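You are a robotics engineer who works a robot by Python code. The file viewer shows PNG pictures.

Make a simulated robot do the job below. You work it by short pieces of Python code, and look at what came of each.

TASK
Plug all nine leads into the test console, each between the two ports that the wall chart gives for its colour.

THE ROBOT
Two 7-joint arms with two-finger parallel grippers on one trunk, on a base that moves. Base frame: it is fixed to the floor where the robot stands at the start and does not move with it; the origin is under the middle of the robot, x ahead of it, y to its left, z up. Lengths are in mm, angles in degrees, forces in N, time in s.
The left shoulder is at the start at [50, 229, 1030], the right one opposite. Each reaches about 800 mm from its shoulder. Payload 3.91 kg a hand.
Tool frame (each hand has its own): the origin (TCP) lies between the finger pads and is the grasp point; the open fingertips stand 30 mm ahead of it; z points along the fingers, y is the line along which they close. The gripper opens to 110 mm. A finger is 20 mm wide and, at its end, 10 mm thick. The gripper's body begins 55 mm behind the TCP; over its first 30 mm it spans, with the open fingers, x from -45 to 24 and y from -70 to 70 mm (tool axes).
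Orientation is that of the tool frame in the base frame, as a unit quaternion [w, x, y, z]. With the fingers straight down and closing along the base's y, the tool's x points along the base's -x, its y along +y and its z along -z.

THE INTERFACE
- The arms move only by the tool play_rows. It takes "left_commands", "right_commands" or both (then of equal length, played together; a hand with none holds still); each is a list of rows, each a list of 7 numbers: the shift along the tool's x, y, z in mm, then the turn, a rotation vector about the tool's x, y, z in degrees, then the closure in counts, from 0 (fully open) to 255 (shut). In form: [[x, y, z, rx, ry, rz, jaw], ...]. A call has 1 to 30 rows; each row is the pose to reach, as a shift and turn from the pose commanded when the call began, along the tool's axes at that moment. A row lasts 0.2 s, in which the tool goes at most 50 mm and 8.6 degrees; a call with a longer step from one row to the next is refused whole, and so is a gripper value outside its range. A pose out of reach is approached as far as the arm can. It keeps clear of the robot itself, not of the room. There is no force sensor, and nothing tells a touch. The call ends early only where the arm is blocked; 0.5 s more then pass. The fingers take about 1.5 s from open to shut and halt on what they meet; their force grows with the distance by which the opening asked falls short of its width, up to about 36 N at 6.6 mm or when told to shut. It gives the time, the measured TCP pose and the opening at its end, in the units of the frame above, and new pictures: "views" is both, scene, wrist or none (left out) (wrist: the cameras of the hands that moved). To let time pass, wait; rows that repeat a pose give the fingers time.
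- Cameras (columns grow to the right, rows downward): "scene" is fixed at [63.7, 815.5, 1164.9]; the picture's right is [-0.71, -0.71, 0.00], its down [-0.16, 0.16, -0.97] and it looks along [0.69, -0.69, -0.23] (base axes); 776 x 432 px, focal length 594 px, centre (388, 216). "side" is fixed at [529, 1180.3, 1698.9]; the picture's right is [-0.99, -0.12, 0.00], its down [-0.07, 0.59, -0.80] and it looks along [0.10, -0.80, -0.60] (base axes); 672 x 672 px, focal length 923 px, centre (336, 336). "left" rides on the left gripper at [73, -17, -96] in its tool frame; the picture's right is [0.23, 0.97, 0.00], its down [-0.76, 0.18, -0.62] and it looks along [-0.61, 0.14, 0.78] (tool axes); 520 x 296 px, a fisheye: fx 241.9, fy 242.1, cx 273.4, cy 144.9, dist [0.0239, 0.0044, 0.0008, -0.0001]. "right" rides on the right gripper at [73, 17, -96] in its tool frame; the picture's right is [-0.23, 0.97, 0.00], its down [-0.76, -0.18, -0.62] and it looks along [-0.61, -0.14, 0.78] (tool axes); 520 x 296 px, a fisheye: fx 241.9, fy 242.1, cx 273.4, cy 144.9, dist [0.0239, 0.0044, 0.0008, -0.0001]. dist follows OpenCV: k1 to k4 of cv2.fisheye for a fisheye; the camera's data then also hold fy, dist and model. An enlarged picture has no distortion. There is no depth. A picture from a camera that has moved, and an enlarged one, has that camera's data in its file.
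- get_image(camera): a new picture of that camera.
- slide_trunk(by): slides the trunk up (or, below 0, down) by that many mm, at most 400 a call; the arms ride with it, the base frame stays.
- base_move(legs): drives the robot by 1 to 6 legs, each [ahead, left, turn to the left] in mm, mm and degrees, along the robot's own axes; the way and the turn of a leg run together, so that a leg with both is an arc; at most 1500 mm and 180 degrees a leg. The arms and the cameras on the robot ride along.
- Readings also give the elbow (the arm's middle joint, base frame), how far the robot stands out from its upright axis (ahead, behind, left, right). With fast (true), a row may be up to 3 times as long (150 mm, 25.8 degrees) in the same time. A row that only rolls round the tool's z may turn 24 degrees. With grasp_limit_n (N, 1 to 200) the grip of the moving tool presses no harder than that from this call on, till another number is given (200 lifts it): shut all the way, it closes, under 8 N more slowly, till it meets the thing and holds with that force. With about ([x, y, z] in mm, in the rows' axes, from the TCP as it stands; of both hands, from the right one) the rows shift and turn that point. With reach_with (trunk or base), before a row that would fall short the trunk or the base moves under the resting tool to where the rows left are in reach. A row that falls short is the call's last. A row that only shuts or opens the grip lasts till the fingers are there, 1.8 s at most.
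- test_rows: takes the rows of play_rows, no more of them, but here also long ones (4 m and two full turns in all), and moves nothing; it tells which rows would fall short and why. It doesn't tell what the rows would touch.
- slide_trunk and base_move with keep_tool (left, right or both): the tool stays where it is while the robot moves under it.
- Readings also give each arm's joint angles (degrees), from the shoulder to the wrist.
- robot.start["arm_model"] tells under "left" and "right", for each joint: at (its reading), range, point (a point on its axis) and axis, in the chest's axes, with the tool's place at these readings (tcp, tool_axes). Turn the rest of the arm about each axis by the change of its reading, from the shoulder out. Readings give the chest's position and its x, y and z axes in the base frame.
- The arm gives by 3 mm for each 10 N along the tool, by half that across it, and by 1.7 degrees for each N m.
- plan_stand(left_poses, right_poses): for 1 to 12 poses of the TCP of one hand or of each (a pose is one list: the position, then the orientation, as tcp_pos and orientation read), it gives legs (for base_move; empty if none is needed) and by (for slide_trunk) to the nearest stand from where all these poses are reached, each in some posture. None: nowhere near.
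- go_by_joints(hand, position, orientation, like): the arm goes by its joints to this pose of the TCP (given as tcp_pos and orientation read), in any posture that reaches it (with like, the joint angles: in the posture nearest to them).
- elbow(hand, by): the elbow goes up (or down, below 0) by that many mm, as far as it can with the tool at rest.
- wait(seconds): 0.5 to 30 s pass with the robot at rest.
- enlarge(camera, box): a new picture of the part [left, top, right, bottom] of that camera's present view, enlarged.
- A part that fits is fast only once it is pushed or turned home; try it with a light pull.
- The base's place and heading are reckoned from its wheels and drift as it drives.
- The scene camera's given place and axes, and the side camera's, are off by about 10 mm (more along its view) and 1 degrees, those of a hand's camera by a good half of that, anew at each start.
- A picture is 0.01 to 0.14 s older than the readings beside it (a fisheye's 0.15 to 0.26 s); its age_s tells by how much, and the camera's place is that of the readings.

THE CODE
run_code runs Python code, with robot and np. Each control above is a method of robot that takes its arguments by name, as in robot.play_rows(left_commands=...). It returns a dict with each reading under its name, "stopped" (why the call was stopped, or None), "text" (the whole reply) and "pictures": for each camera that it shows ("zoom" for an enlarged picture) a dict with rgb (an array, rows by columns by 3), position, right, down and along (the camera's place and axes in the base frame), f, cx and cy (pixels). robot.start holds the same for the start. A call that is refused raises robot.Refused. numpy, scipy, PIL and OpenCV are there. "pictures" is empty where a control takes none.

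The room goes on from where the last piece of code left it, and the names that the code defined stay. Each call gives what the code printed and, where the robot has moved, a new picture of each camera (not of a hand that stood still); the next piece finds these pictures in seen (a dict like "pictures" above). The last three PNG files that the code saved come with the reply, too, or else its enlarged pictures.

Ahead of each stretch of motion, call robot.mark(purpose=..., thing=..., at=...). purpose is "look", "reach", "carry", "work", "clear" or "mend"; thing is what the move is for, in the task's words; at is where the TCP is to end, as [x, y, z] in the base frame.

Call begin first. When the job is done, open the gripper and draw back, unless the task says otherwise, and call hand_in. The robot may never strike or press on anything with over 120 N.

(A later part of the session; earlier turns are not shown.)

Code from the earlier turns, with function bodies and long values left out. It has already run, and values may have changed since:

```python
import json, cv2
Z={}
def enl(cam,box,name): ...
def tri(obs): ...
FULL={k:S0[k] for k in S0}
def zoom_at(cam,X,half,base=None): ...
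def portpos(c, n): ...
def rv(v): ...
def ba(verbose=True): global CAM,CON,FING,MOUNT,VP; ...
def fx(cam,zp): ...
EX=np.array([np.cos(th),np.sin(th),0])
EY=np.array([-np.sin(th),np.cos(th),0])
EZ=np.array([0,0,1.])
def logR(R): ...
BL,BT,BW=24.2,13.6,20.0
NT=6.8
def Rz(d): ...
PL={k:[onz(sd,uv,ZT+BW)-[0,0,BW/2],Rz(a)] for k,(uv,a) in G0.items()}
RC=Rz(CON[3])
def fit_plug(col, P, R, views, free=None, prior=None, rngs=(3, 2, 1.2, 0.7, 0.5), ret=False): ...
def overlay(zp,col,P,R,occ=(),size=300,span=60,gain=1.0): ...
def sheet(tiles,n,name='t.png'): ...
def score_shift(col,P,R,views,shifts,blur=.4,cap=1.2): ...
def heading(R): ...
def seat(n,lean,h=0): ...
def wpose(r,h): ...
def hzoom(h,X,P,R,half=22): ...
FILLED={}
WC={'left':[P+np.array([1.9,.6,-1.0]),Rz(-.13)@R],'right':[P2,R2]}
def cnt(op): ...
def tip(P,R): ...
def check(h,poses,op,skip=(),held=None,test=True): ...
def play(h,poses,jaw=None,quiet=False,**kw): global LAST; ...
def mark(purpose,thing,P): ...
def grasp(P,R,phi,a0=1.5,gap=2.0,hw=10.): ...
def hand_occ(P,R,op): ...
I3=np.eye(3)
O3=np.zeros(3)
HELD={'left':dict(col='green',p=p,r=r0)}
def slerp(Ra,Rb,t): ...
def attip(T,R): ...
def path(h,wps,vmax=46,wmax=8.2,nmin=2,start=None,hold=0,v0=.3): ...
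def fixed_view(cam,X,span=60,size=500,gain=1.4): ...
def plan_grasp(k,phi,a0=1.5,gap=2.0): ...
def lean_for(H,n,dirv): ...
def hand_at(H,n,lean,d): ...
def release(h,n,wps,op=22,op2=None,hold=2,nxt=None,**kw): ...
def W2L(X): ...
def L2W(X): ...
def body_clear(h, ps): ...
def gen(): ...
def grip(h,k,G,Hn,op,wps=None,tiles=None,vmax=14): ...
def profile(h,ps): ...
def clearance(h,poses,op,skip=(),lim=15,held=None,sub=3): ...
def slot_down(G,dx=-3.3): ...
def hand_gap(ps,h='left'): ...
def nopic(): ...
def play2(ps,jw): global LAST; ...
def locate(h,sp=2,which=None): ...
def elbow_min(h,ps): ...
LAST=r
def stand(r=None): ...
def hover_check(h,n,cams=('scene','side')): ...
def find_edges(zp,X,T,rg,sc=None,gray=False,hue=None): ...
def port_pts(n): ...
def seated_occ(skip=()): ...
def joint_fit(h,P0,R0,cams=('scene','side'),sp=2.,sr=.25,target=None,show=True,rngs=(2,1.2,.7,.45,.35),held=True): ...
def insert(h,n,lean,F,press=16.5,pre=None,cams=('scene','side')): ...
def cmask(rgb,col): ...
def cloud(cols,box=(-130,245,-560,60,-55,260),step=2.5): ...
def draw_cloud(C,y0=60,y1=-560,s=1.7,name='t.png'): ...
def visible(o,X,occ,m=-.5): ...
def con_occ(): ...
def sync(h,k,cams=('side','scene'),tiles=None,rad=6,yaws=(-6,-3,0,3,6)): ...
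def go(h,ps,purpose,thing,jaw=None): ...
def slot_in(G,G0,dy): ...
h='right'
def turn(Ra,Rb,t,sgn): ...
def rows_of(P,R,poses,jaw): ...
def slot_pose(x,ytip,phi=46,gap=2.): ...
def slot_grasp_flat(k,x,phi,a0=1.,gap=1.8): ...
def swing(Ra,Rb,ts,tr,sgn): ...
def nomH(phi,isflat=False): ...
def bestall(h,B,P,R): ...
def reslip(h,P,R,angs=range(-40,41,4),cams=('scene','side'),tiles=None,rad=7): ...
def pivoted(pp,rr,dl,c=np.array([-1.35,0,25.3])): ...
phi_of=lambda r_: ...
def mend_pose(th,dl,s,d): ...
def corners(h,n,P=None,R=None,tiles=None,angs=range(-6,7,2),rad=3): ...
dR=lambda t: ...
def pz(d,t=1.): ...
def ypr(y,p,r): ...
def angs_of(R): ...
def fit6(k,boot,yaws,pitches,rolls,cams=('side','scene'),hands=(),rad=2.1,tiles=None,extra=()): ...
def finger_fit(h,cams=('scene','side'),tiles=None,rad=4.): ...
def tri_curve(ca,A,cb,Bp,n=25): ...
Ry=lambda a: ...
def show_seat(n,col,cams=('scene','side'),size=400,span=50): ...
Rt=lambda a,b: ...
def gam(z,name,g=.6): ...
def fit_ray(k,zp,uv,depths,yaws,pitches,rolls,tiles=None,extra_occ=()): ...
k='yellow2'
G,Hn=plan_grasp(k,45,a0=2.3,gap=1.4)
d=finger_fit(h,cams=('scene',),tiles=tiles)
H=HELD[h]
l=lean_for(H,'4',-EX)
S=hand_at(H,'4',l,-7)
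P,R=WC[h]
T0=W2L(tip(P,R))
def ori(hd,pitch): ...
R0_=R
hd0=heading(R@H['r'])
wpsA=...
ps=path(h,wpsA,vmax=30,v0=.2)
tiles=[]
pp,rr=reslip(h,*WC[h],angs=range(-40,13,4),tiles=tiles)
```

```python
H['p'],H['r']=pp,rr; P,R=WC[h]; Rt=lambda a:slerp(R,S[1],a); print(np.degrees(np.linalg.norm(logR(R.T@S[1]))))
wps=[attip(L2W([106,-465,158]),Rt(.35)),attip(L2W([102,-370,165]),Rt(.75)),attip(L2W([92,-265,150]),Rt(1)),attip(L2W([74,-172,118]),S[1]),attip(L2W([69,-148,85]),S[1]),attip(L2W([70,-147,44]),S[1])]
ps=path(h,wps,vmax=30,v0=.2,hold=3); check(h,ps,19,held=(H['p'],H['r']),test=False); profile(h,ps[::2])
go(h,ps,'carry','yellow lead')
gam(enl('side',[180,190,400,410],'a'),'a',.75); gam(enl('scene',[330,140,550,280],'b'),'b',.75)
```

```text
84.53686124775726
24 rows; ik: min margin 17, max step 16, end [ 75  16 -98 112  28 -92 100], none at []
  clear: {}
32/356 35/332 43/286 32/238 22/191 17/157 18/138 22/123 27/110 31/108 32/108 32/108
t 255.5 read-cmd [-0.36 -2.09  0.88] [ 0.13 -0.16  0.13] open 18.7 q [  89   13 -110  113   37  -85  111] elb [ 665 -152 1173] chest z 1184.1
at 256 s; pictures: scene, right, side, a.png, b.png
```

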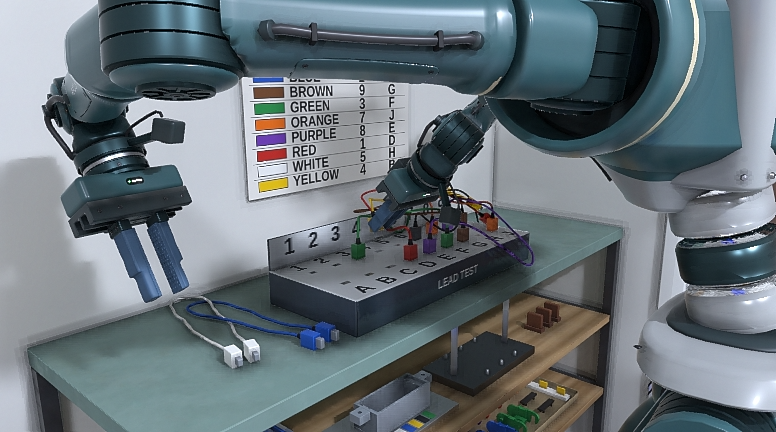

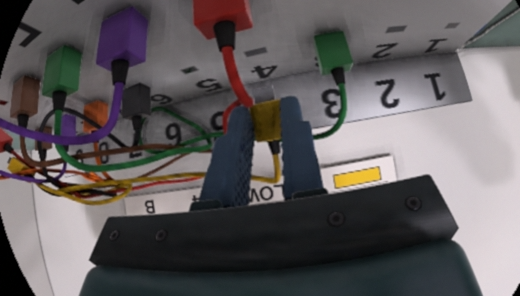

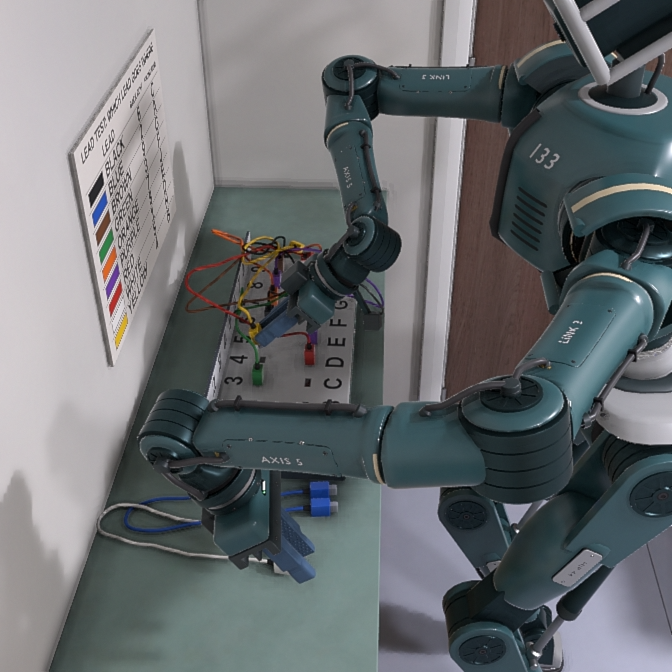

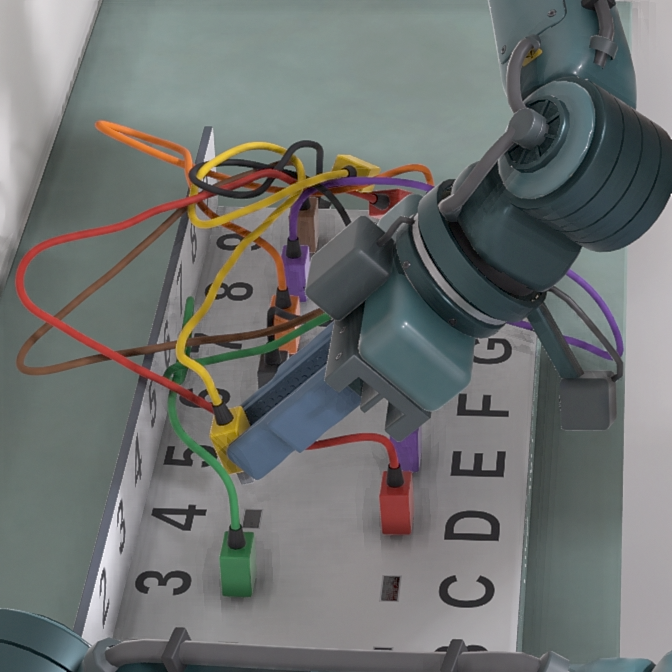

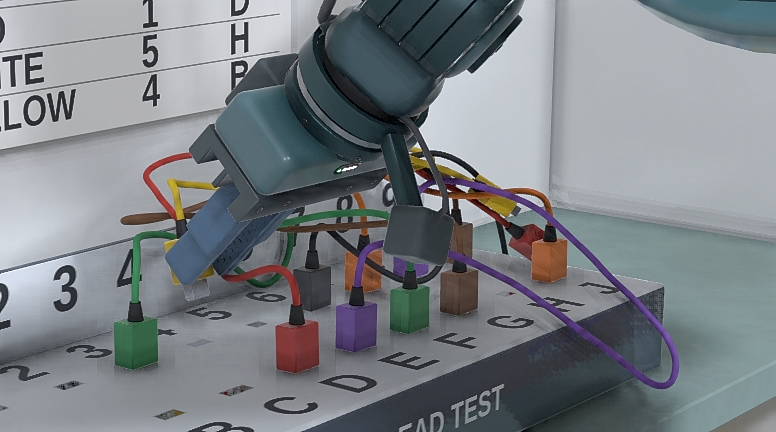

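```python
H0=HELD.pop(h); F=joint_fit(h,*WC[h],held=False,show=False,rngs=(3,2,1.2,.7,.45,.35)); HELD[h]=H0
WC[h]=[F['P'],F['R']]
tiles=[]; pp,rr=reslip(h,*WC[h],angs=range(-20,21,4),tiles=tiles); H['p'],H['r']=pp,rr; sheet(tiles,2)
P,R=WC[h]; X4=portpos(CON,'4'); Pn,Rn=P+R@pp,R@rr
for v in (-NT/2,NT/2): print(W2L(Pn+Rn@[22,v,0])-W2L(X4))
print(RC.T@Rn)
gam(enl('right',[190,20,340,170],'a'),'a',.55); gam(enl('scene',[355,195,425,260],'b'),'b',.7)
```

```text
blobs 1245 0.03 edges 3:4/0.13 6:4/0.15 7:3/0.15 8:2/0.14 9:2/0.16 D:1/0.12 E:4/0.17 F:4/0.16 G:5/0.17
hand-cmd [-0.25  0.32  0.5 ] [ 0.12 -0.01  0.23] slip 
turn 0 score 0.82 rms 0.15 n 107 p [-6.09 -0.74 33.11] axis in hand [ 0.88 -0.01  0.48] phi 28.5
[ 2.9   0.03 24.6 ]
[-3.33  0.06 26.44]
[[-0.28 -0.96  0.  ]
 [-0.01  0.    1.  ]
 [-0.96  0.28 -0.01]]
at 256 s; pictures: t.png, a.png, b.png
```

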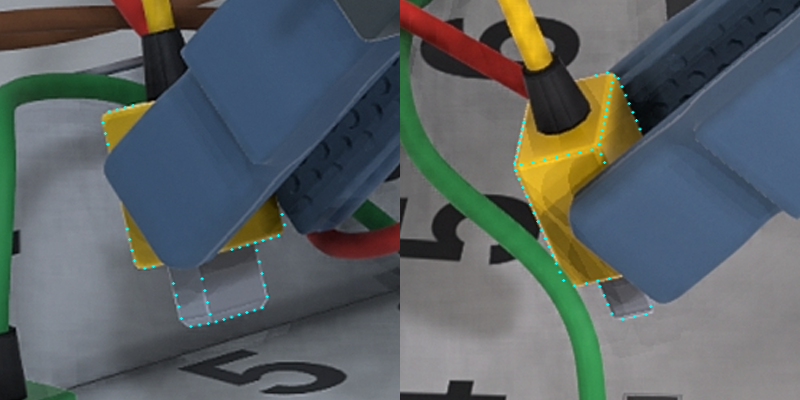

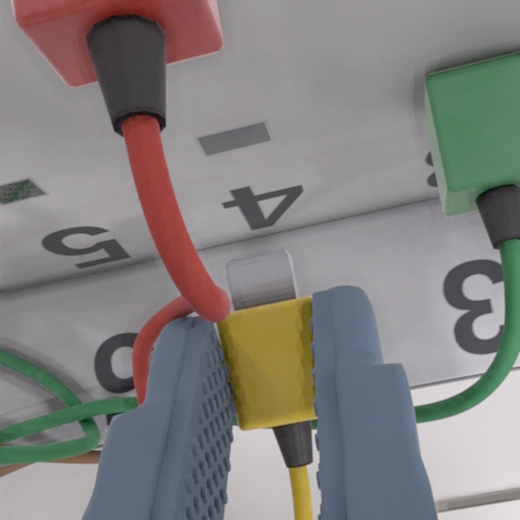

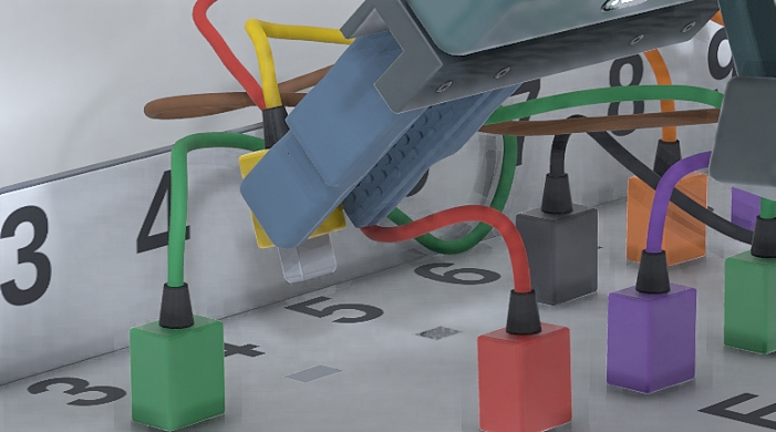

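```python
T0=W2L(tip(P,R)); nose0=W2L(Pn+Rn@[22,0,0])-W2L(X4); print(T0,nose0)
Rh=rv(EZ*-.2)@R; Th=T0-nose0+[0,0,7.5]
wps=[attip(L2W(T0+[-7,16,9]),Rh),attip(L2W(T0+[-14,28,7]),Rh),attip(L2W(Th+[-14,26,10]),Rh),attip(L2W(Th+[-6,12,2]),Rh),attip(L2W(Th),Rh)]
ps=path(h,wps,vmax=13,hold=3); check(h,ps,19,held=(H['p'],H['r']),test=False)
go(h,ps,'carry','yellow lead')
gam(enl('right',[190,20,340,170],'a'),'a',.55); gam(enl('scene',[355,195,425,260],'b'),'b',.7)
tiles=[]; pp,rr=reslip(h,*WC[h],angs=range(-8,9,4),tiles=tiles,rad=4); sheet(tiles,2)
P,R=WC[h]; Pn,Rn=P+R@pp,R@rr
for v in (-NT/2,NT/2): print(W2L(Pn+Rn@[22,v,0])-W2L(X4))
```

```text
[  69.78 -146.54   44.51] [-0.21  0.05 25.52]
13 rows; ik: min margin 26, max step 2, end [  86   12 -111  111   34  -84  112], none at []
  clear: {('finger', 'plug3'): (1.7, 6), ('plug', 'plug3'): (1.3, 3), ('plug', 'console'): (5.5, 12)}
t 258.3 read-cmd [ 1.86 -2.81  1.05] [ 0.01 -0.09 -0.47] open 18.7 q [  88   12 -112  111   35  -84  112] elb [ 668 -146 1164] chest z 1182.2
turn 0 score 0.69 rms 0.13 n 103 p [-7.1  -1.01 32.99] axis in hand [ 0.88 -0.01  0.47] phi 28.1
[ 3.6  -0.36  7.4 ]
[-2.62 -0.36  9.28]
at 258 s; pictures: scene, right, side, a.png, b.png, t.png
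```

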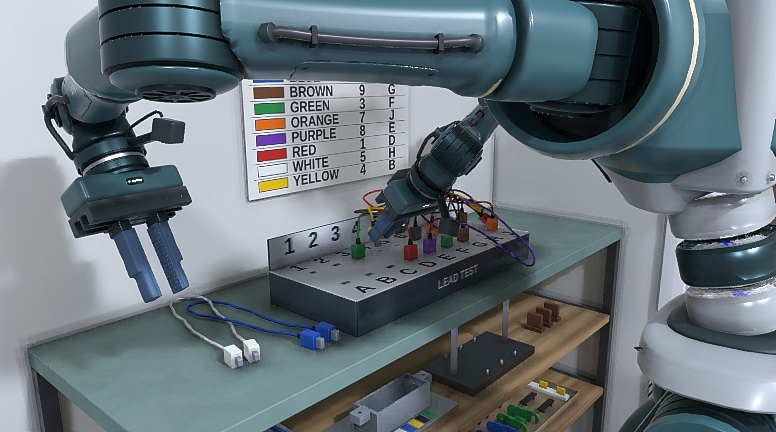

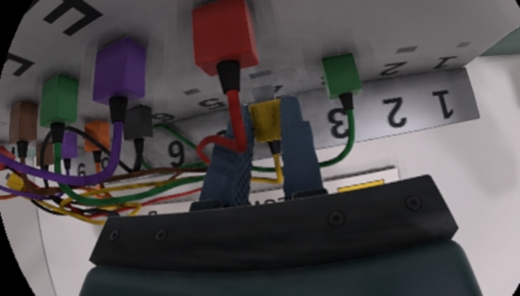

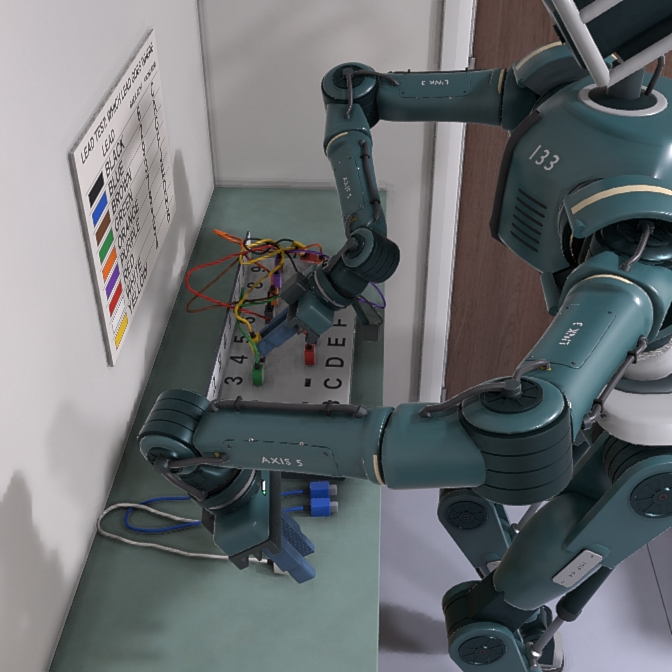

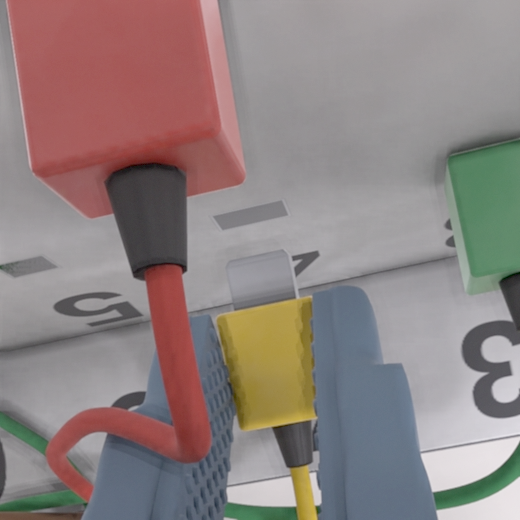

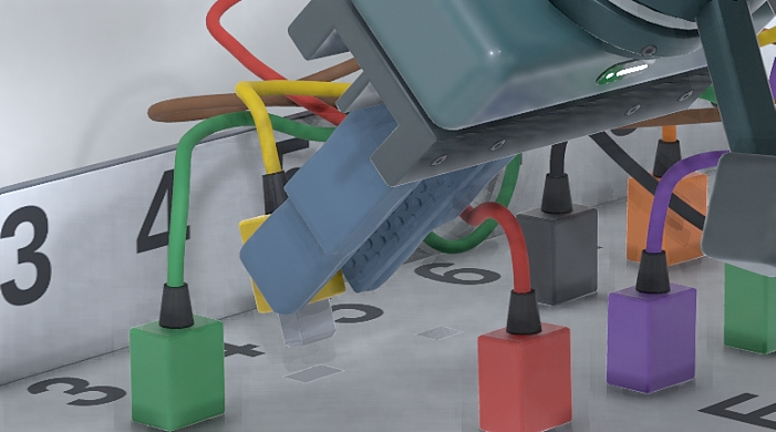

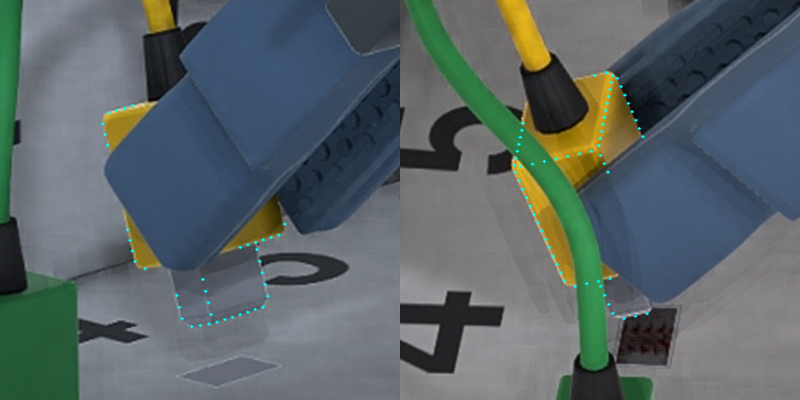

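```python
H['p'],H['r']=pp,rr; th0=np.degrees(np.arctan2(-(RC.T@Rn)[0,0],-(RC.T@Rn)[2,0])); Rs_=seat('4',l)[1]; print(th0,RC.T@Rs_)
def mend4(th,dl,x,d_,c=np.array([-6.7,0,27.5])):
    Rp=rv(EY*th)@Rs_; v=np.sign(Rp[:,1]@-EX); Pp=X4+EX*x-EZ*d_-Rp@[22,v*NT/2,0]
    p_,r_=pivoted(pp,rr,dl,c); Rh=Rp@r_.T; return Pp-Rh@p_,Rh
A_=mend4(th0,0,-2.62,-9.28); print('check',np.degrees(logR(A_[1]@R.T)),W2L(A_[0])-W2L(P))
seqA=[mend4(th0,0,x,d_) for x,d_ in((-3,-7.5),(-3.3,-4.5),(-3.3,-2),(-3.3,-.3),(-3.4,.8),(-3.5,1.1))]
seqB=[mend4(th,(th0-th)*(1+2/th0),-3.85-o,d_) for th,d_,o in((15.5,1.3,.2),(13,1.6,.6),(10,1.9,.9),(7,2.2,1.1),(4,2.5,1.2),(1.5,2.7,1.2),(0,2.8,1.2),(0,2.8,.8),(0,2.8,-.3),(0,2.8,-.4))]
print(clearance(h,seqA+seqB,19))
mark('mend','yellow lead',seqB[-1][0]); play(h,seqA+seqB)
H['p'],H['r']=pivoted(pp,rr,th0+2,np.array([-6.7,0,27.5]))
tiles=[]; p_,r_=reslip(h,*WC[h],angs=range(-6,22,3),tiles=tiles,rad=5); sheet(tiles+[fixed_view('scene',X4+EZ*10,46,400,1.6)],3)
P,R=WC[h]; Pn,Rn=P+R@p_,R@r_
print([W2L(Pn+Rn@[22,v,0])-W2L(X4) for v in (-NT/2,NT/2)],RC.T@Rn[:,0])
```

```text
16.836940986321082 [[ 0. -1.  0.]
 [ 0.  0.  1.]
 [-1.  0.  0.]]
check [ 0.47  0.03 -0.14] [-0.    0.09  0.01]
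{('finger', 'console'): (7.9, 12)}
t 261.6 read-cmd [ 5.31 -2.6   2.43] [-0.07 -0.93 -0.58] open 18.7 q [  86   13 -112  111   35  -84  112] elb [ 664 -145 1154] chest z 1182.3
turn 12 score 0.79 rms 0.16 n 89 p [-12.6   -1.32  34.36] axis in hand [ 0.8  -0.01  0.59] phi 36.4
[array([ 2.95, -0.27, -1.78]), array([-3.44, -0.32, -0.6 ])] [-0.18  0.   -0.98]
at 262 s; pictures: scene, right, side, t.png
```

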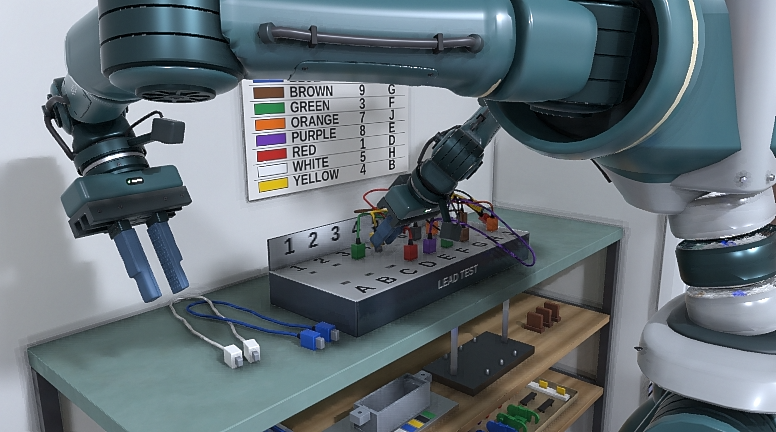

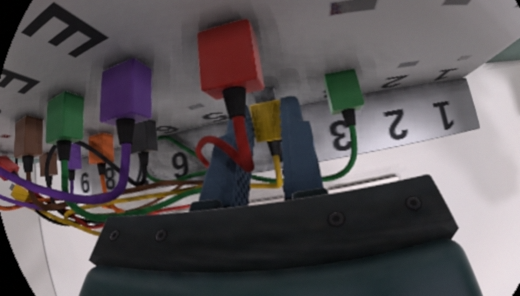

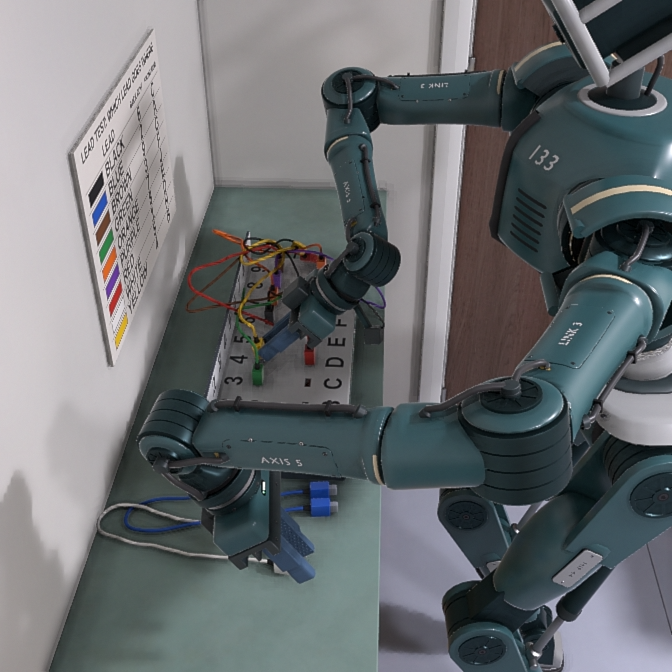

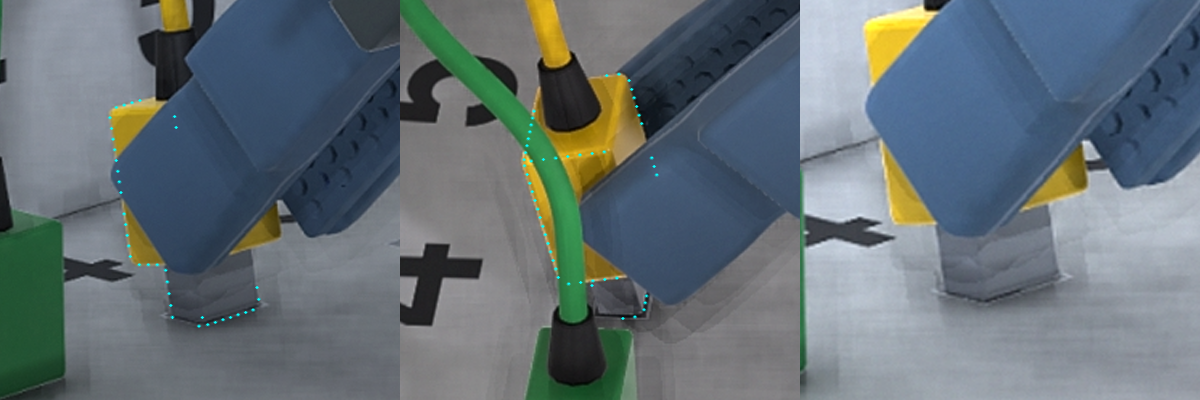

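```python
P,R=WC[h]
play(h,[(P-EX*a-EZ*b,R) for a,b in((0,.2),(0,.3),(0,.3),(0,.3),(.5,.2),(1,.1),(1,0),(1,0))],grasp_limit_n=14)
H['p'],H['r']=pivoted(p_,r_,6,np.array([-11.,0,28.5]))
tiles=[]; p_,r_=reslip(h,*WC[h],angs=range(-9,10,3),tiles=tiles,rad=5); sheet(tiles+[fixed_view('scene',X4+EZ*10,46,400,1.6)],3)
P,R=WC[h]; Pn,Rn=P+R@p_,R@r_
print([W2L(Pn+Rn@[22,v,0])-W2L(X4) for v in (-NT/2,NT/2)],RC.T@Rn[:,0]); d=finger_fit(h,rad=4); print(RC.T@d)
```

```text
t 263.3 read-cmd [ 4.93 -3.07  1.07] [-0.05 -0.95 -0.69] open 19.0 q [  86   12 -112  111   34  -84  113] elb [ 669 -147 1156] chest z 1182.2
turn 3 score 0.72 rms 0.16 n 74 p [-11.86  -1.43  34.73] axis in hand [ 0.76 -0.01  0.65] phi 40.6
[array([ 3.29, -0.32, -2.56]), array([-3.17, -0.39, -1.85])] [-0.11  0.   -0.99]
fingers seen - cmd [ 1.94 -0.54 -0.71] score 51.1 of 152
[ 1.9  -0.67 -0.71]
at 263 s; pictures: scene, side, t.png
```

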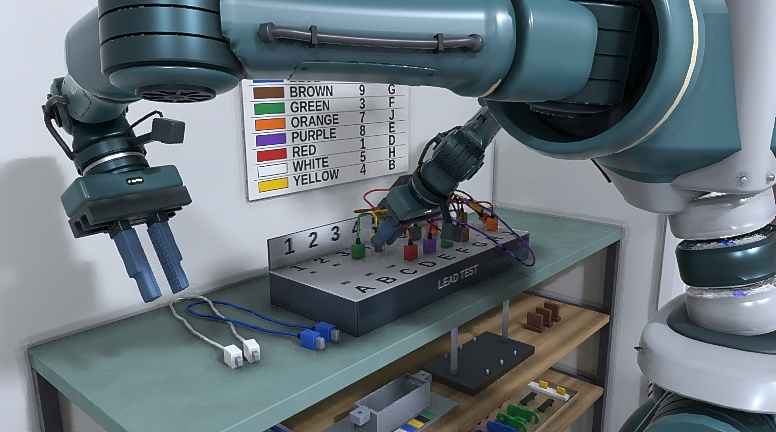

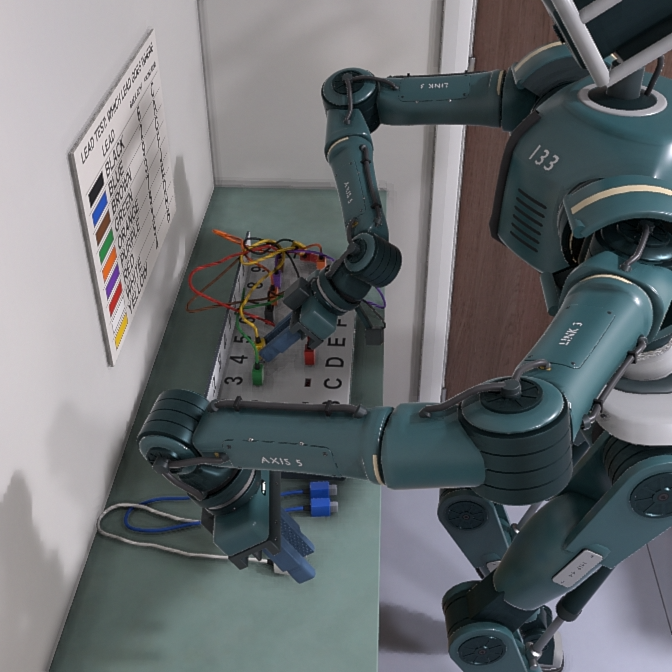

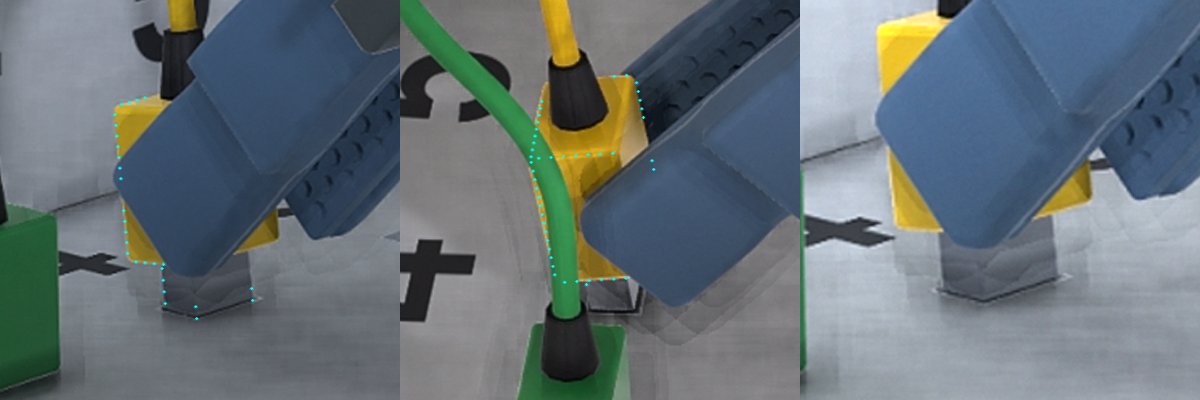

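```python
P,R=WC[h]; piv=X4-EZ*2.2; dR=lambda t:rv(-EY*4.6*t); print(RC.T@dR(1)@Rn[:,0])
def pz(d_,t=1.): return piv+dR(t)@(P+EX*2.0*min(1,t*2)-piv)-EZ*d_,dR(t)@R
ps=[pz(0,.25),pz(0,.5),pz(0,.75),pz(.3,1)]+[pz(d_) for d_ in (2,4.5,7,9.5,11.8,13.3,13.3,10,7.3,6,6,6,6)]
print(clearance(h,[pz(7.8)],19))
mark('work','yellow lead',pz(7.8)[0]); play(h,ps,grasp_limit_n=200)
sheet(show_seat('4','yellow',size=500),2)
```

```text
[-0.03  0.   -1.  ]
{('finger', 'console'): (-1.1, 0), ('finger', 'plugD'): (5.9, 0)}
t 266.8 read-cmd [ 3.06 -2.92  0.93] [-0.24 -0.48 -0.43] open 18.5 q [  84   11 -115  111   28  -86  116] elb [ 668 -143 1146] chest z 1184.8
at 267 s; pictures: scene, right, side, t.png
```

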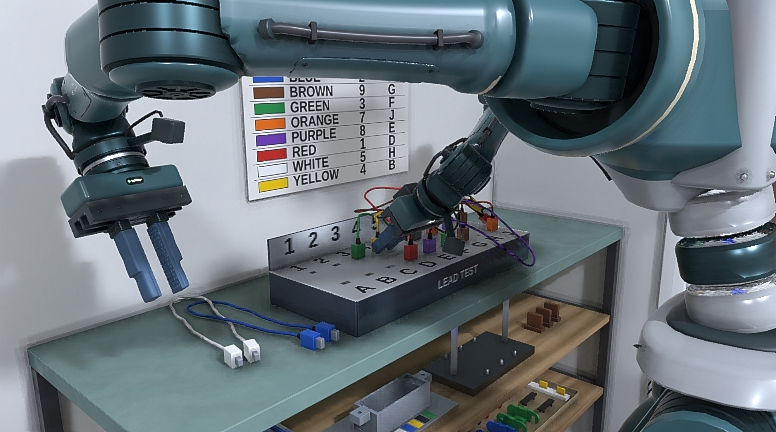

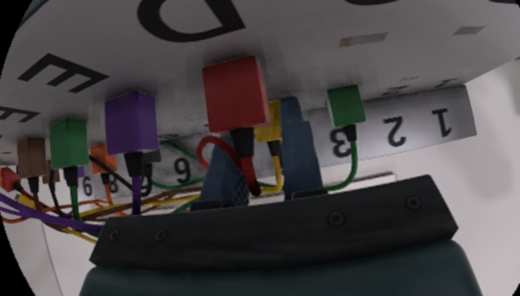

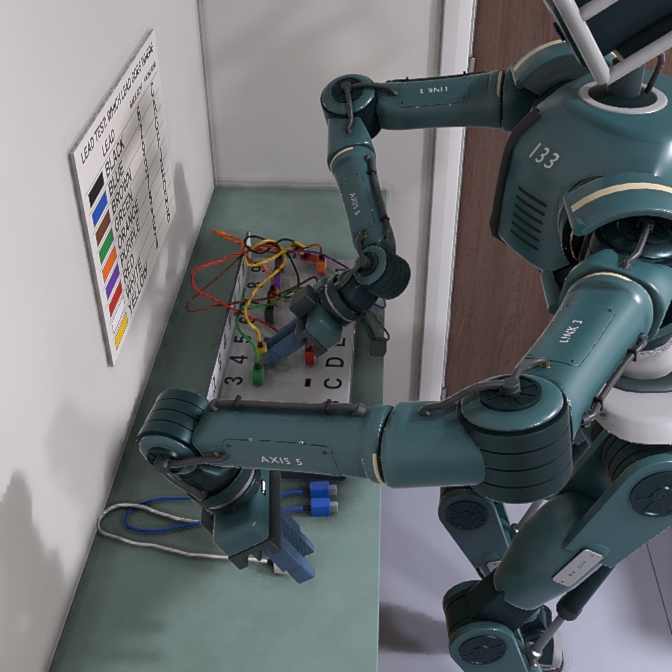

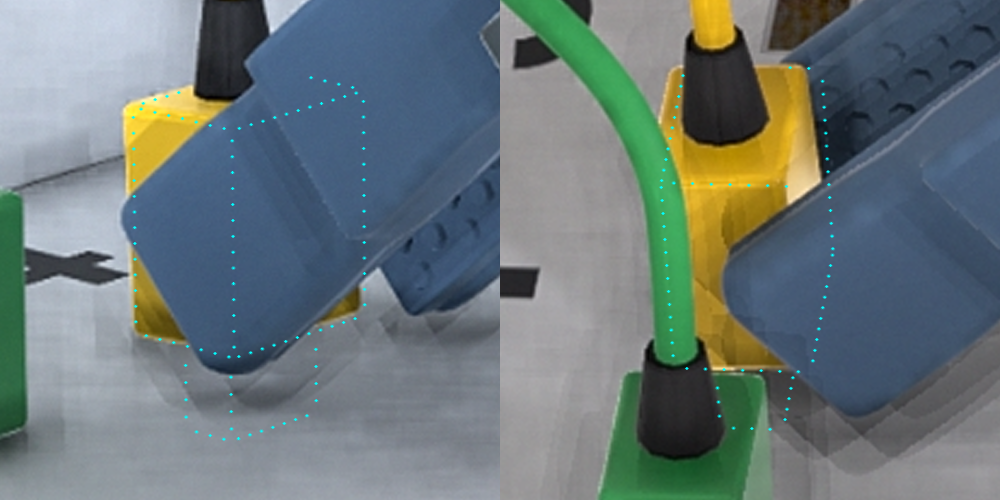

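```python
H0=HELD.pop(h); F=joint_fit(h,*WC[h],held=False,show=False,rngs=(3,2,1.2,.7,.45,.35)); HELD[h]=H0
def see_seat(n,col,cams=('scene','side'),occ=None,tiles=None,hands=()):
    p0,r0=seat(n,1); occ=(occ or [])+con_occ()+seated_occ((n,))+sum([hand_occ(*WC[h_],LAST[h_+'_opening']) for h_ in WC],[])
    V=[(fx(c,zoom_at(c,p0,50 if c=='scene' else 56,fx(c,FULL[c]))),occ) for c in cams]+[(hzoom(h_,p0,*WC[h_],46),occ) for h_ in hands]
    sh=np.array([EZ*z+EX*a+EY*b for z in np.arange(-.5,8,.5) for a in(-1,-.5,0,.5,1) for b in (-.5,0,.5)]); s=score_shift(col,p0,r0,V,sh)
    p1,r1,inf=fit_plug(col,p0+sh[s.argmax()],r0,V,prior=[3,1,1,1,3,3],rngs=(1,.7,.5))
    print(n,col,'nose',W2L(p1+r1[:,0]*22)-W2L(portpos(CON,n)),'axis',RC.T@r1[:,0],'score %.2f rms %.2f n %d'%(s.max(),inf['rms'],inf['n']))
    if tiles is not None: tiles+=[overlay(v[0],col,p1,r1,occ,400,span=50,gain=1.5) for v in V]
    return p1,r1
WCc=WC[h]; WC[h]=[F['P'],F['R']]; tiles=[]; p1,r1=see_seat('4','yellow',tiles=tiles); sheet(tiles,2)
print('lowest finger corner',W2L(F['P']+F['R']@[10,0,30])-W2L(X4))
g0=grasp(O3,I3,46,.5,1.5,7.); Hn=dict(col='yellow',p=-g0[1].T@g0[0],r=g0[1].T@rv([90,0,0]),w=BW,phi=46); l=lean_for(Hn,'4',-EX); Gs=hand_at(Hn,'4',l,10)
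print(W2L(tip(*Gs))-W2L(tip(*WC[h])),np.degrees(logR(Gs[1]@WC[h][1].T)),clearance(h,[Gs],27))
```

```text
blobs 2 0.00 edges 1:13/0.08 3:3/0.10 4:0/0.00 5:9/0.16 6:0/0.18 7:2/0.16 8:0/0.20 9:1/0.16 B:8/0.09 C:13/0.16 D:4/0.16 E:3/0.13 F:4/0.14 G:4/0.13
hand-cmd [ 1.8  -0.32  0.09] [-0.28 -0.31 -0.38] slip 
4 yellow nose [  1.57  -1.79 -10.1 ] axis [ 0.   -0.04 -1.  ] score 0.79 rms 0.16 n 61
lowest finger corner [-13.6    0.45   1.17]
[ 5.21 -0.36  2.91] [-0.77  3.91  0.21] {('finger', 'console'): (4.6, 0), ('finger', 'plug3'): (13.6, 0)}
at 267 s; pictures: t.png
```

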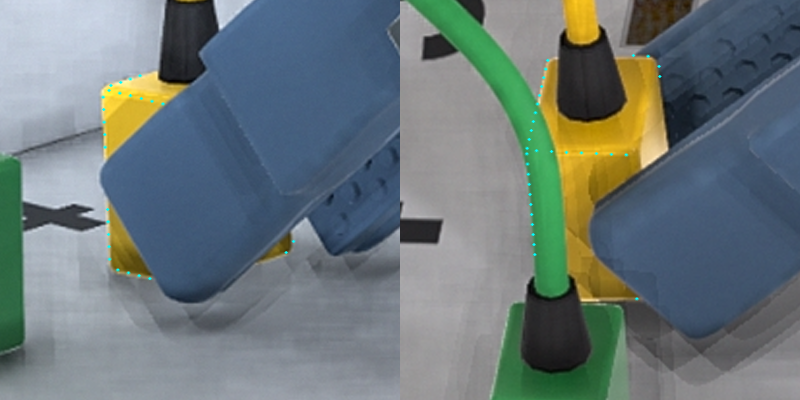

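```python
P,R=WC[h]; mark('work','yellow lead',Gs[0])
mid=(P*.5+Gs[0]*.5+EZ*.6,slerp(R,Gs[1],.5))
play(h,[(P,R),mid,Gs,Gs,Gs],[cnt(25)]*4+[255])
Hn['prior']=(1.5,.6,.15,.3,.3,.7); HELD[h]=H=Hn; print(LAST['right_opening'])
z0=wpose(LAST,h)[0][2]-WC[h][0][2]
play(h,[hand_at(H,'4',l,d_) for d_ in (12.5,15,16.5,16.5,13,9.5,8,8,8,8)]); print('held down by',z0-(wpose(LAST,h)[0][2]-WC[h][0][2]))
sheet(show_seat('4','yellow',size=500),2)
```

```text
t 268.6 read-cmd [-0.84 -2.58  1.03] [0.2  0.3  0.12] open 18.9 q [  85   12 -112  110   34  -83  112] elb [ 669 -149 1153] chest z 1184.8
18.9
t 270.7 read-cmd [-1.06 -2.35 -0.99] [0.05 0.33 0.08] open 18.9 q [  86   12 -112  110   34  -83  112] elb [ 666 -144 1154] chest z 1185.7
held down by 2.018968890098563
at 271 s; pictures: scene, right, side, t.png
```

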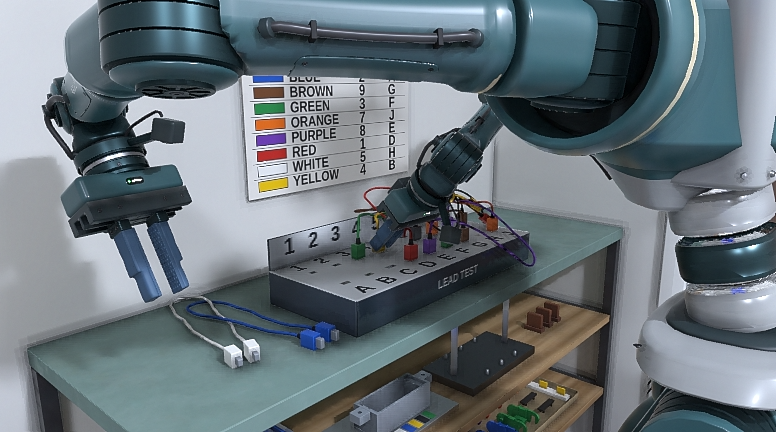

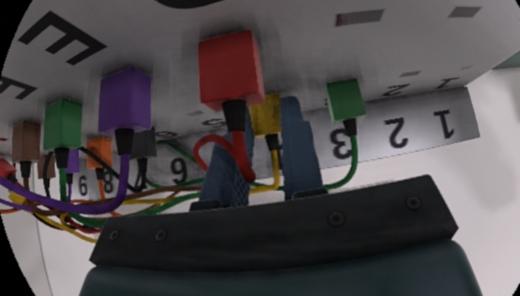

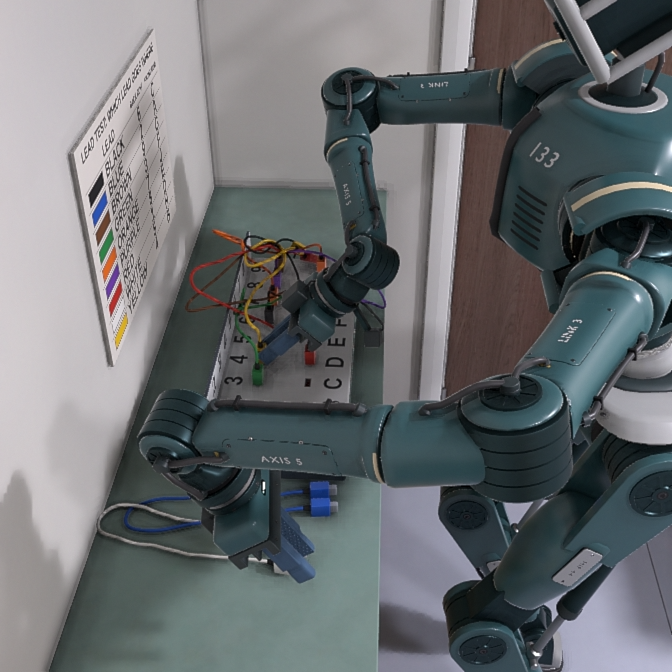

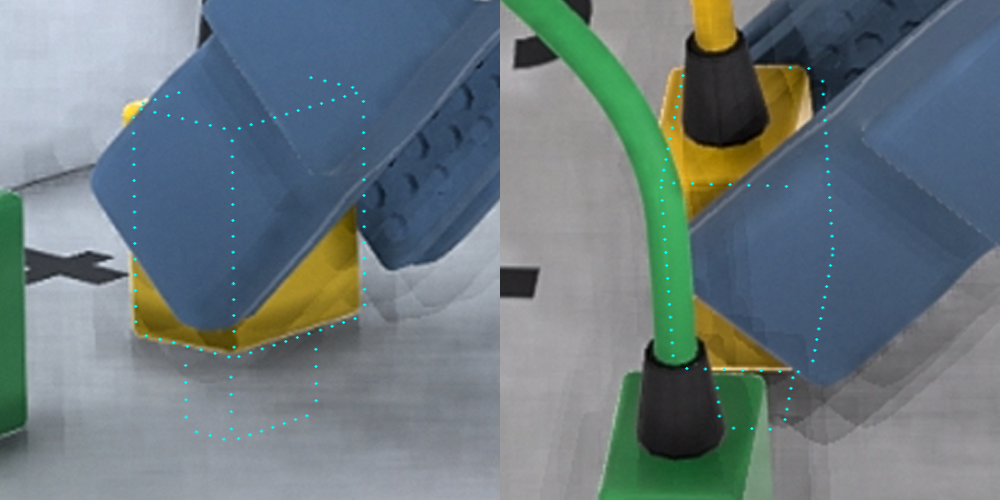

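```python
gam(enl('side',[235,210,345,320],'a'),'a',.7); gam(enl('scene',[445,180,525,240],'b'),'b',.7); gam(enl('right',[0,120,130,250],'c'),'c',.55)
```

```text
at 271 s; pictures: a.png, b.png, c.png
```

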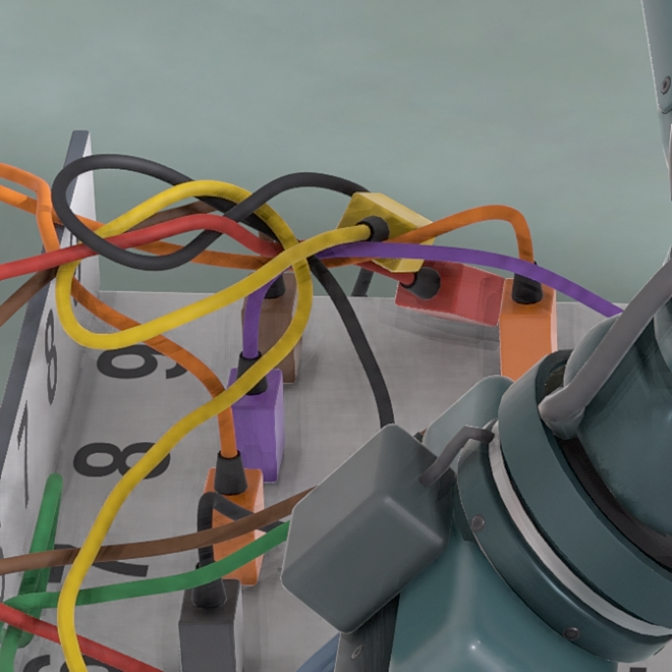

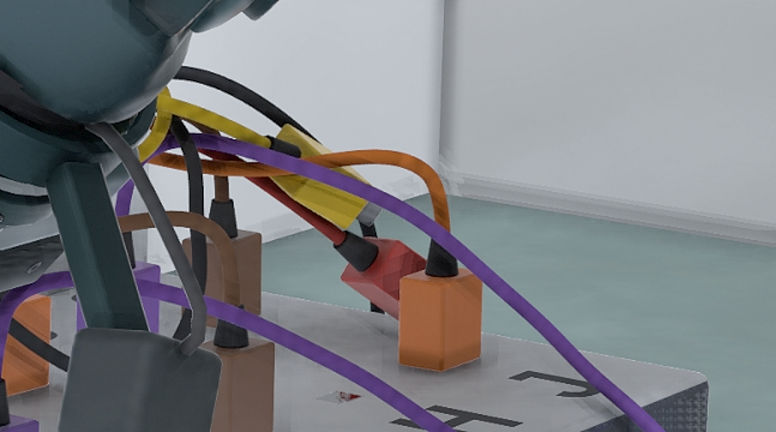

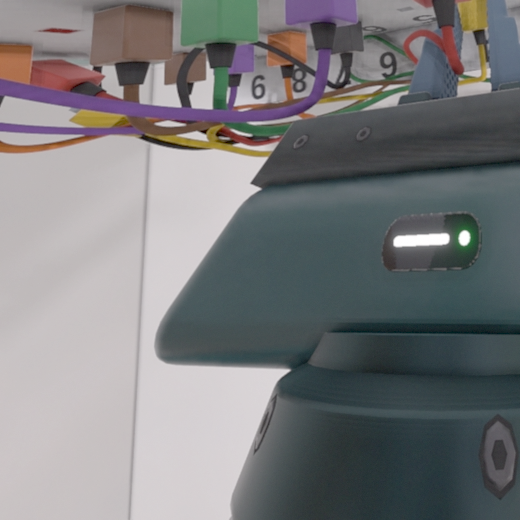

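```python
zs,zc=fx('side',Z['a']),fx('scene',Z['b']); FILLED['4']='yellow'
b_y,e=tri([(zs,(366,232)),(zc,(271,144))]); print(W2L(b_y),e); b_r,e=tri([(zs,(414,279)),(zc,(340,240))]); print(W2L(b_r),e)
PL['black1']=[L2W([60,-470,-35]),ypr(-90,50,0)]
tiles=[]; fit6('yellow1',b_y,range(-140,-89,8),range(10,51,10),range(0,180,12),rad=1.4,tiles=tiles)
fit6('red1',b_r,range(-140,-89,8),range(15,46,10),range(48,133,12),rad=1.4,tiles=tiles); sheet([cv2.resize(t,(450,450)) for t in tiles],4)
```

```text
[  41.   -370.72   56.64] [0.4, 0.4]
[  31.1  -391.23   28.98] [0.4, 0.4]
yellow1 [  37.51 -387.95   45.68] ypr [-97.9  29.6 111.9] low 85.7 score 0.69 rms 0.19 n 111
red1 [  23.57 -410.25   15.  ] ypr [-115.2   33.5   82.3] low 55.2 score 0.87 rms 0.17 n 79
at 271 s; pictures: t.png
```

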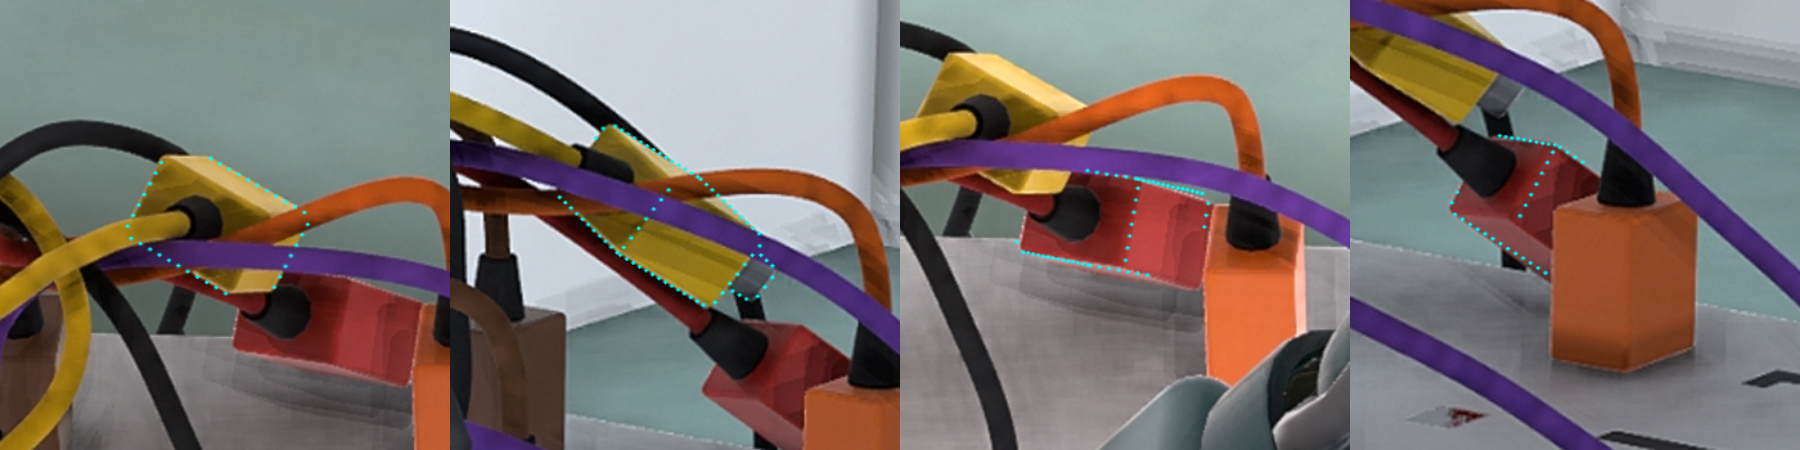

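```python
def free_grasp(k,phi,a0,u0,wide,near=EZ):
    """grip in free air: the finger tips' middle at a0 along the plug and u0 toward the hand"""
    P_,R_=PL[k]; a=R_[:,0]; u=R_[:,1] if wide else R_[:,2]; u=u*np.sign(u@near); f=np.radians(phi); d_=-np.cos(f)*u+np.sin(f)*a; x=np.sin(f)*u+np.cos(f)*a
    G_=(P_+a0*a+u0*u-30*d_,np.stack([x,np.cross(d_,x),d_],1))
    return G_,dict(col=k[:-1],p=G_[1].T@(P_-G_[0]),r=G_[1].T@R_,w=BW if wide else BT,phi=phi)
k='yellow1'; G,Hn=free_grasp(k,48,1.5,-3,True); print(RC.T@G[1],W2L(tip(*G)),bestall(h,stand(),*G),clearance(h,[G],34,skip=(k,),lim=20))
Sx=hand_at(Hn,'B',lean_for(Hn,'B',-EX),11); print(bestall(h,stand(),*Sx),body_clear(h,[Sx]),clearance(h,[Sx],27,lim=20),hand_gap([Sx],'right'))
P,R=WC[h]; WC[h]=[P-EZ*1.5,R]; P,R=WC[h]; Ts=W2L(tip(P,R)); Rt=lambda a:slerp(R,G[1],a); Tg=W2L(tip(*G))
wps=[attip(L2W(Ts+[-10,0,24]),R),attip(L2W([55,-147,85]),R),attip(L2W([52,-190,140]),Rt(.15)),attip(L2W([42,-300,155]),Rt(.6)),attip(L2W([34,-395,140]),Rt(.95)),attip(L2W(Tg+[-4,-28,62]),G[1])]
ps=path(h,wps,hold=3); check(h,ps,27,skip=('4',),test=True); profile(h,ps[::3]); print(elbow_min(h,ps))
```

```text
[[-0.46 -0.87  0.18]
 [-0.85  0.37 -0.38]
 [ 0.27 -0.32 -0.91]] [  38.62 -388.11   42.52] 27 [ 104   38 -120  113   75  -86   12] | 6 [ 119   28 -139  113  -95   69 -165] {('finger', 'plugJ'): (4.9, 0), ('finger', 'plug9'): (13.4, 0), ('finger', 'red1'): (15.6, 0)}
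17 [  74   -5 -103  102   32  -97  110] | 17 [  77   -6 -106  102 -145   95  -67] 42.72534441001193 {('finger', 'console'): (2.8, 0)} 240.56987067465485
19 rows; ik: min margin 20, max step 12, end [ 108   46 -113  117   79  -93    5], none at []
  clear: {}
  test: every row is in reach
31/102 23/105 22/138 24/170 26/194 25/201 25/201
-327.99984923281295
at 271 s; pictures: scene, side
```

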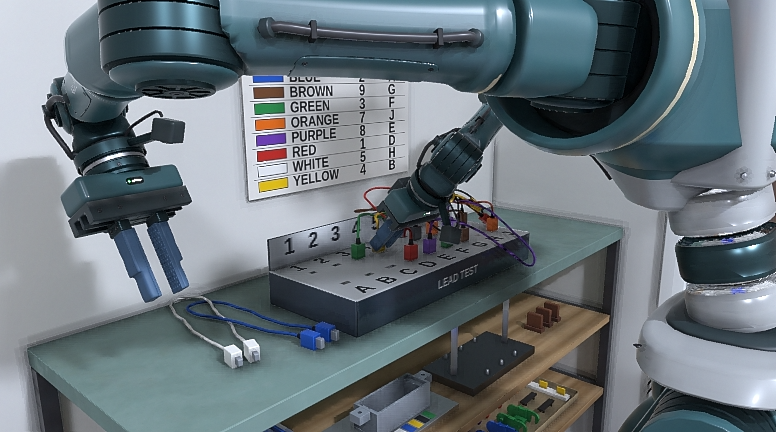

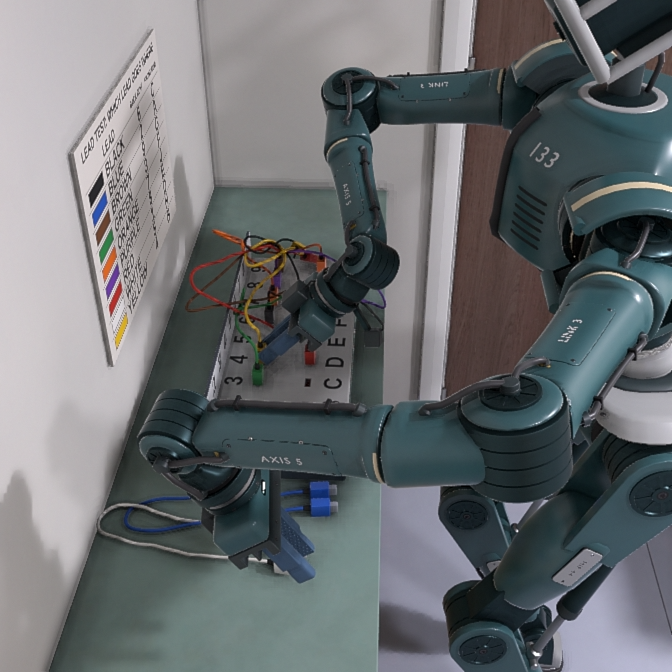

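```python
release(h,'4',wps,op=27,op2=32,hold=3,nxt=('reach','yellow lead',G[0]))
gam(enl('right',[130,0,400,220],'a'),'a',.55); gam(enl('scene',[410,165,520,245],'b'),'b',.7); gam(enl('side',[215,210,355,350],'c'),'c',.7)
```

```text
t 275.3 read-cmd [-0.24 -1.08  1.86] [0.35 0.45 0.1 ] open 31.9 q [ 107   47 -111  117   79  -94    4] elb [ 589 -321 1244] chest z 1185.3
at 275 s; pictures: scene, right, side, a.png, b.png, c.png
```

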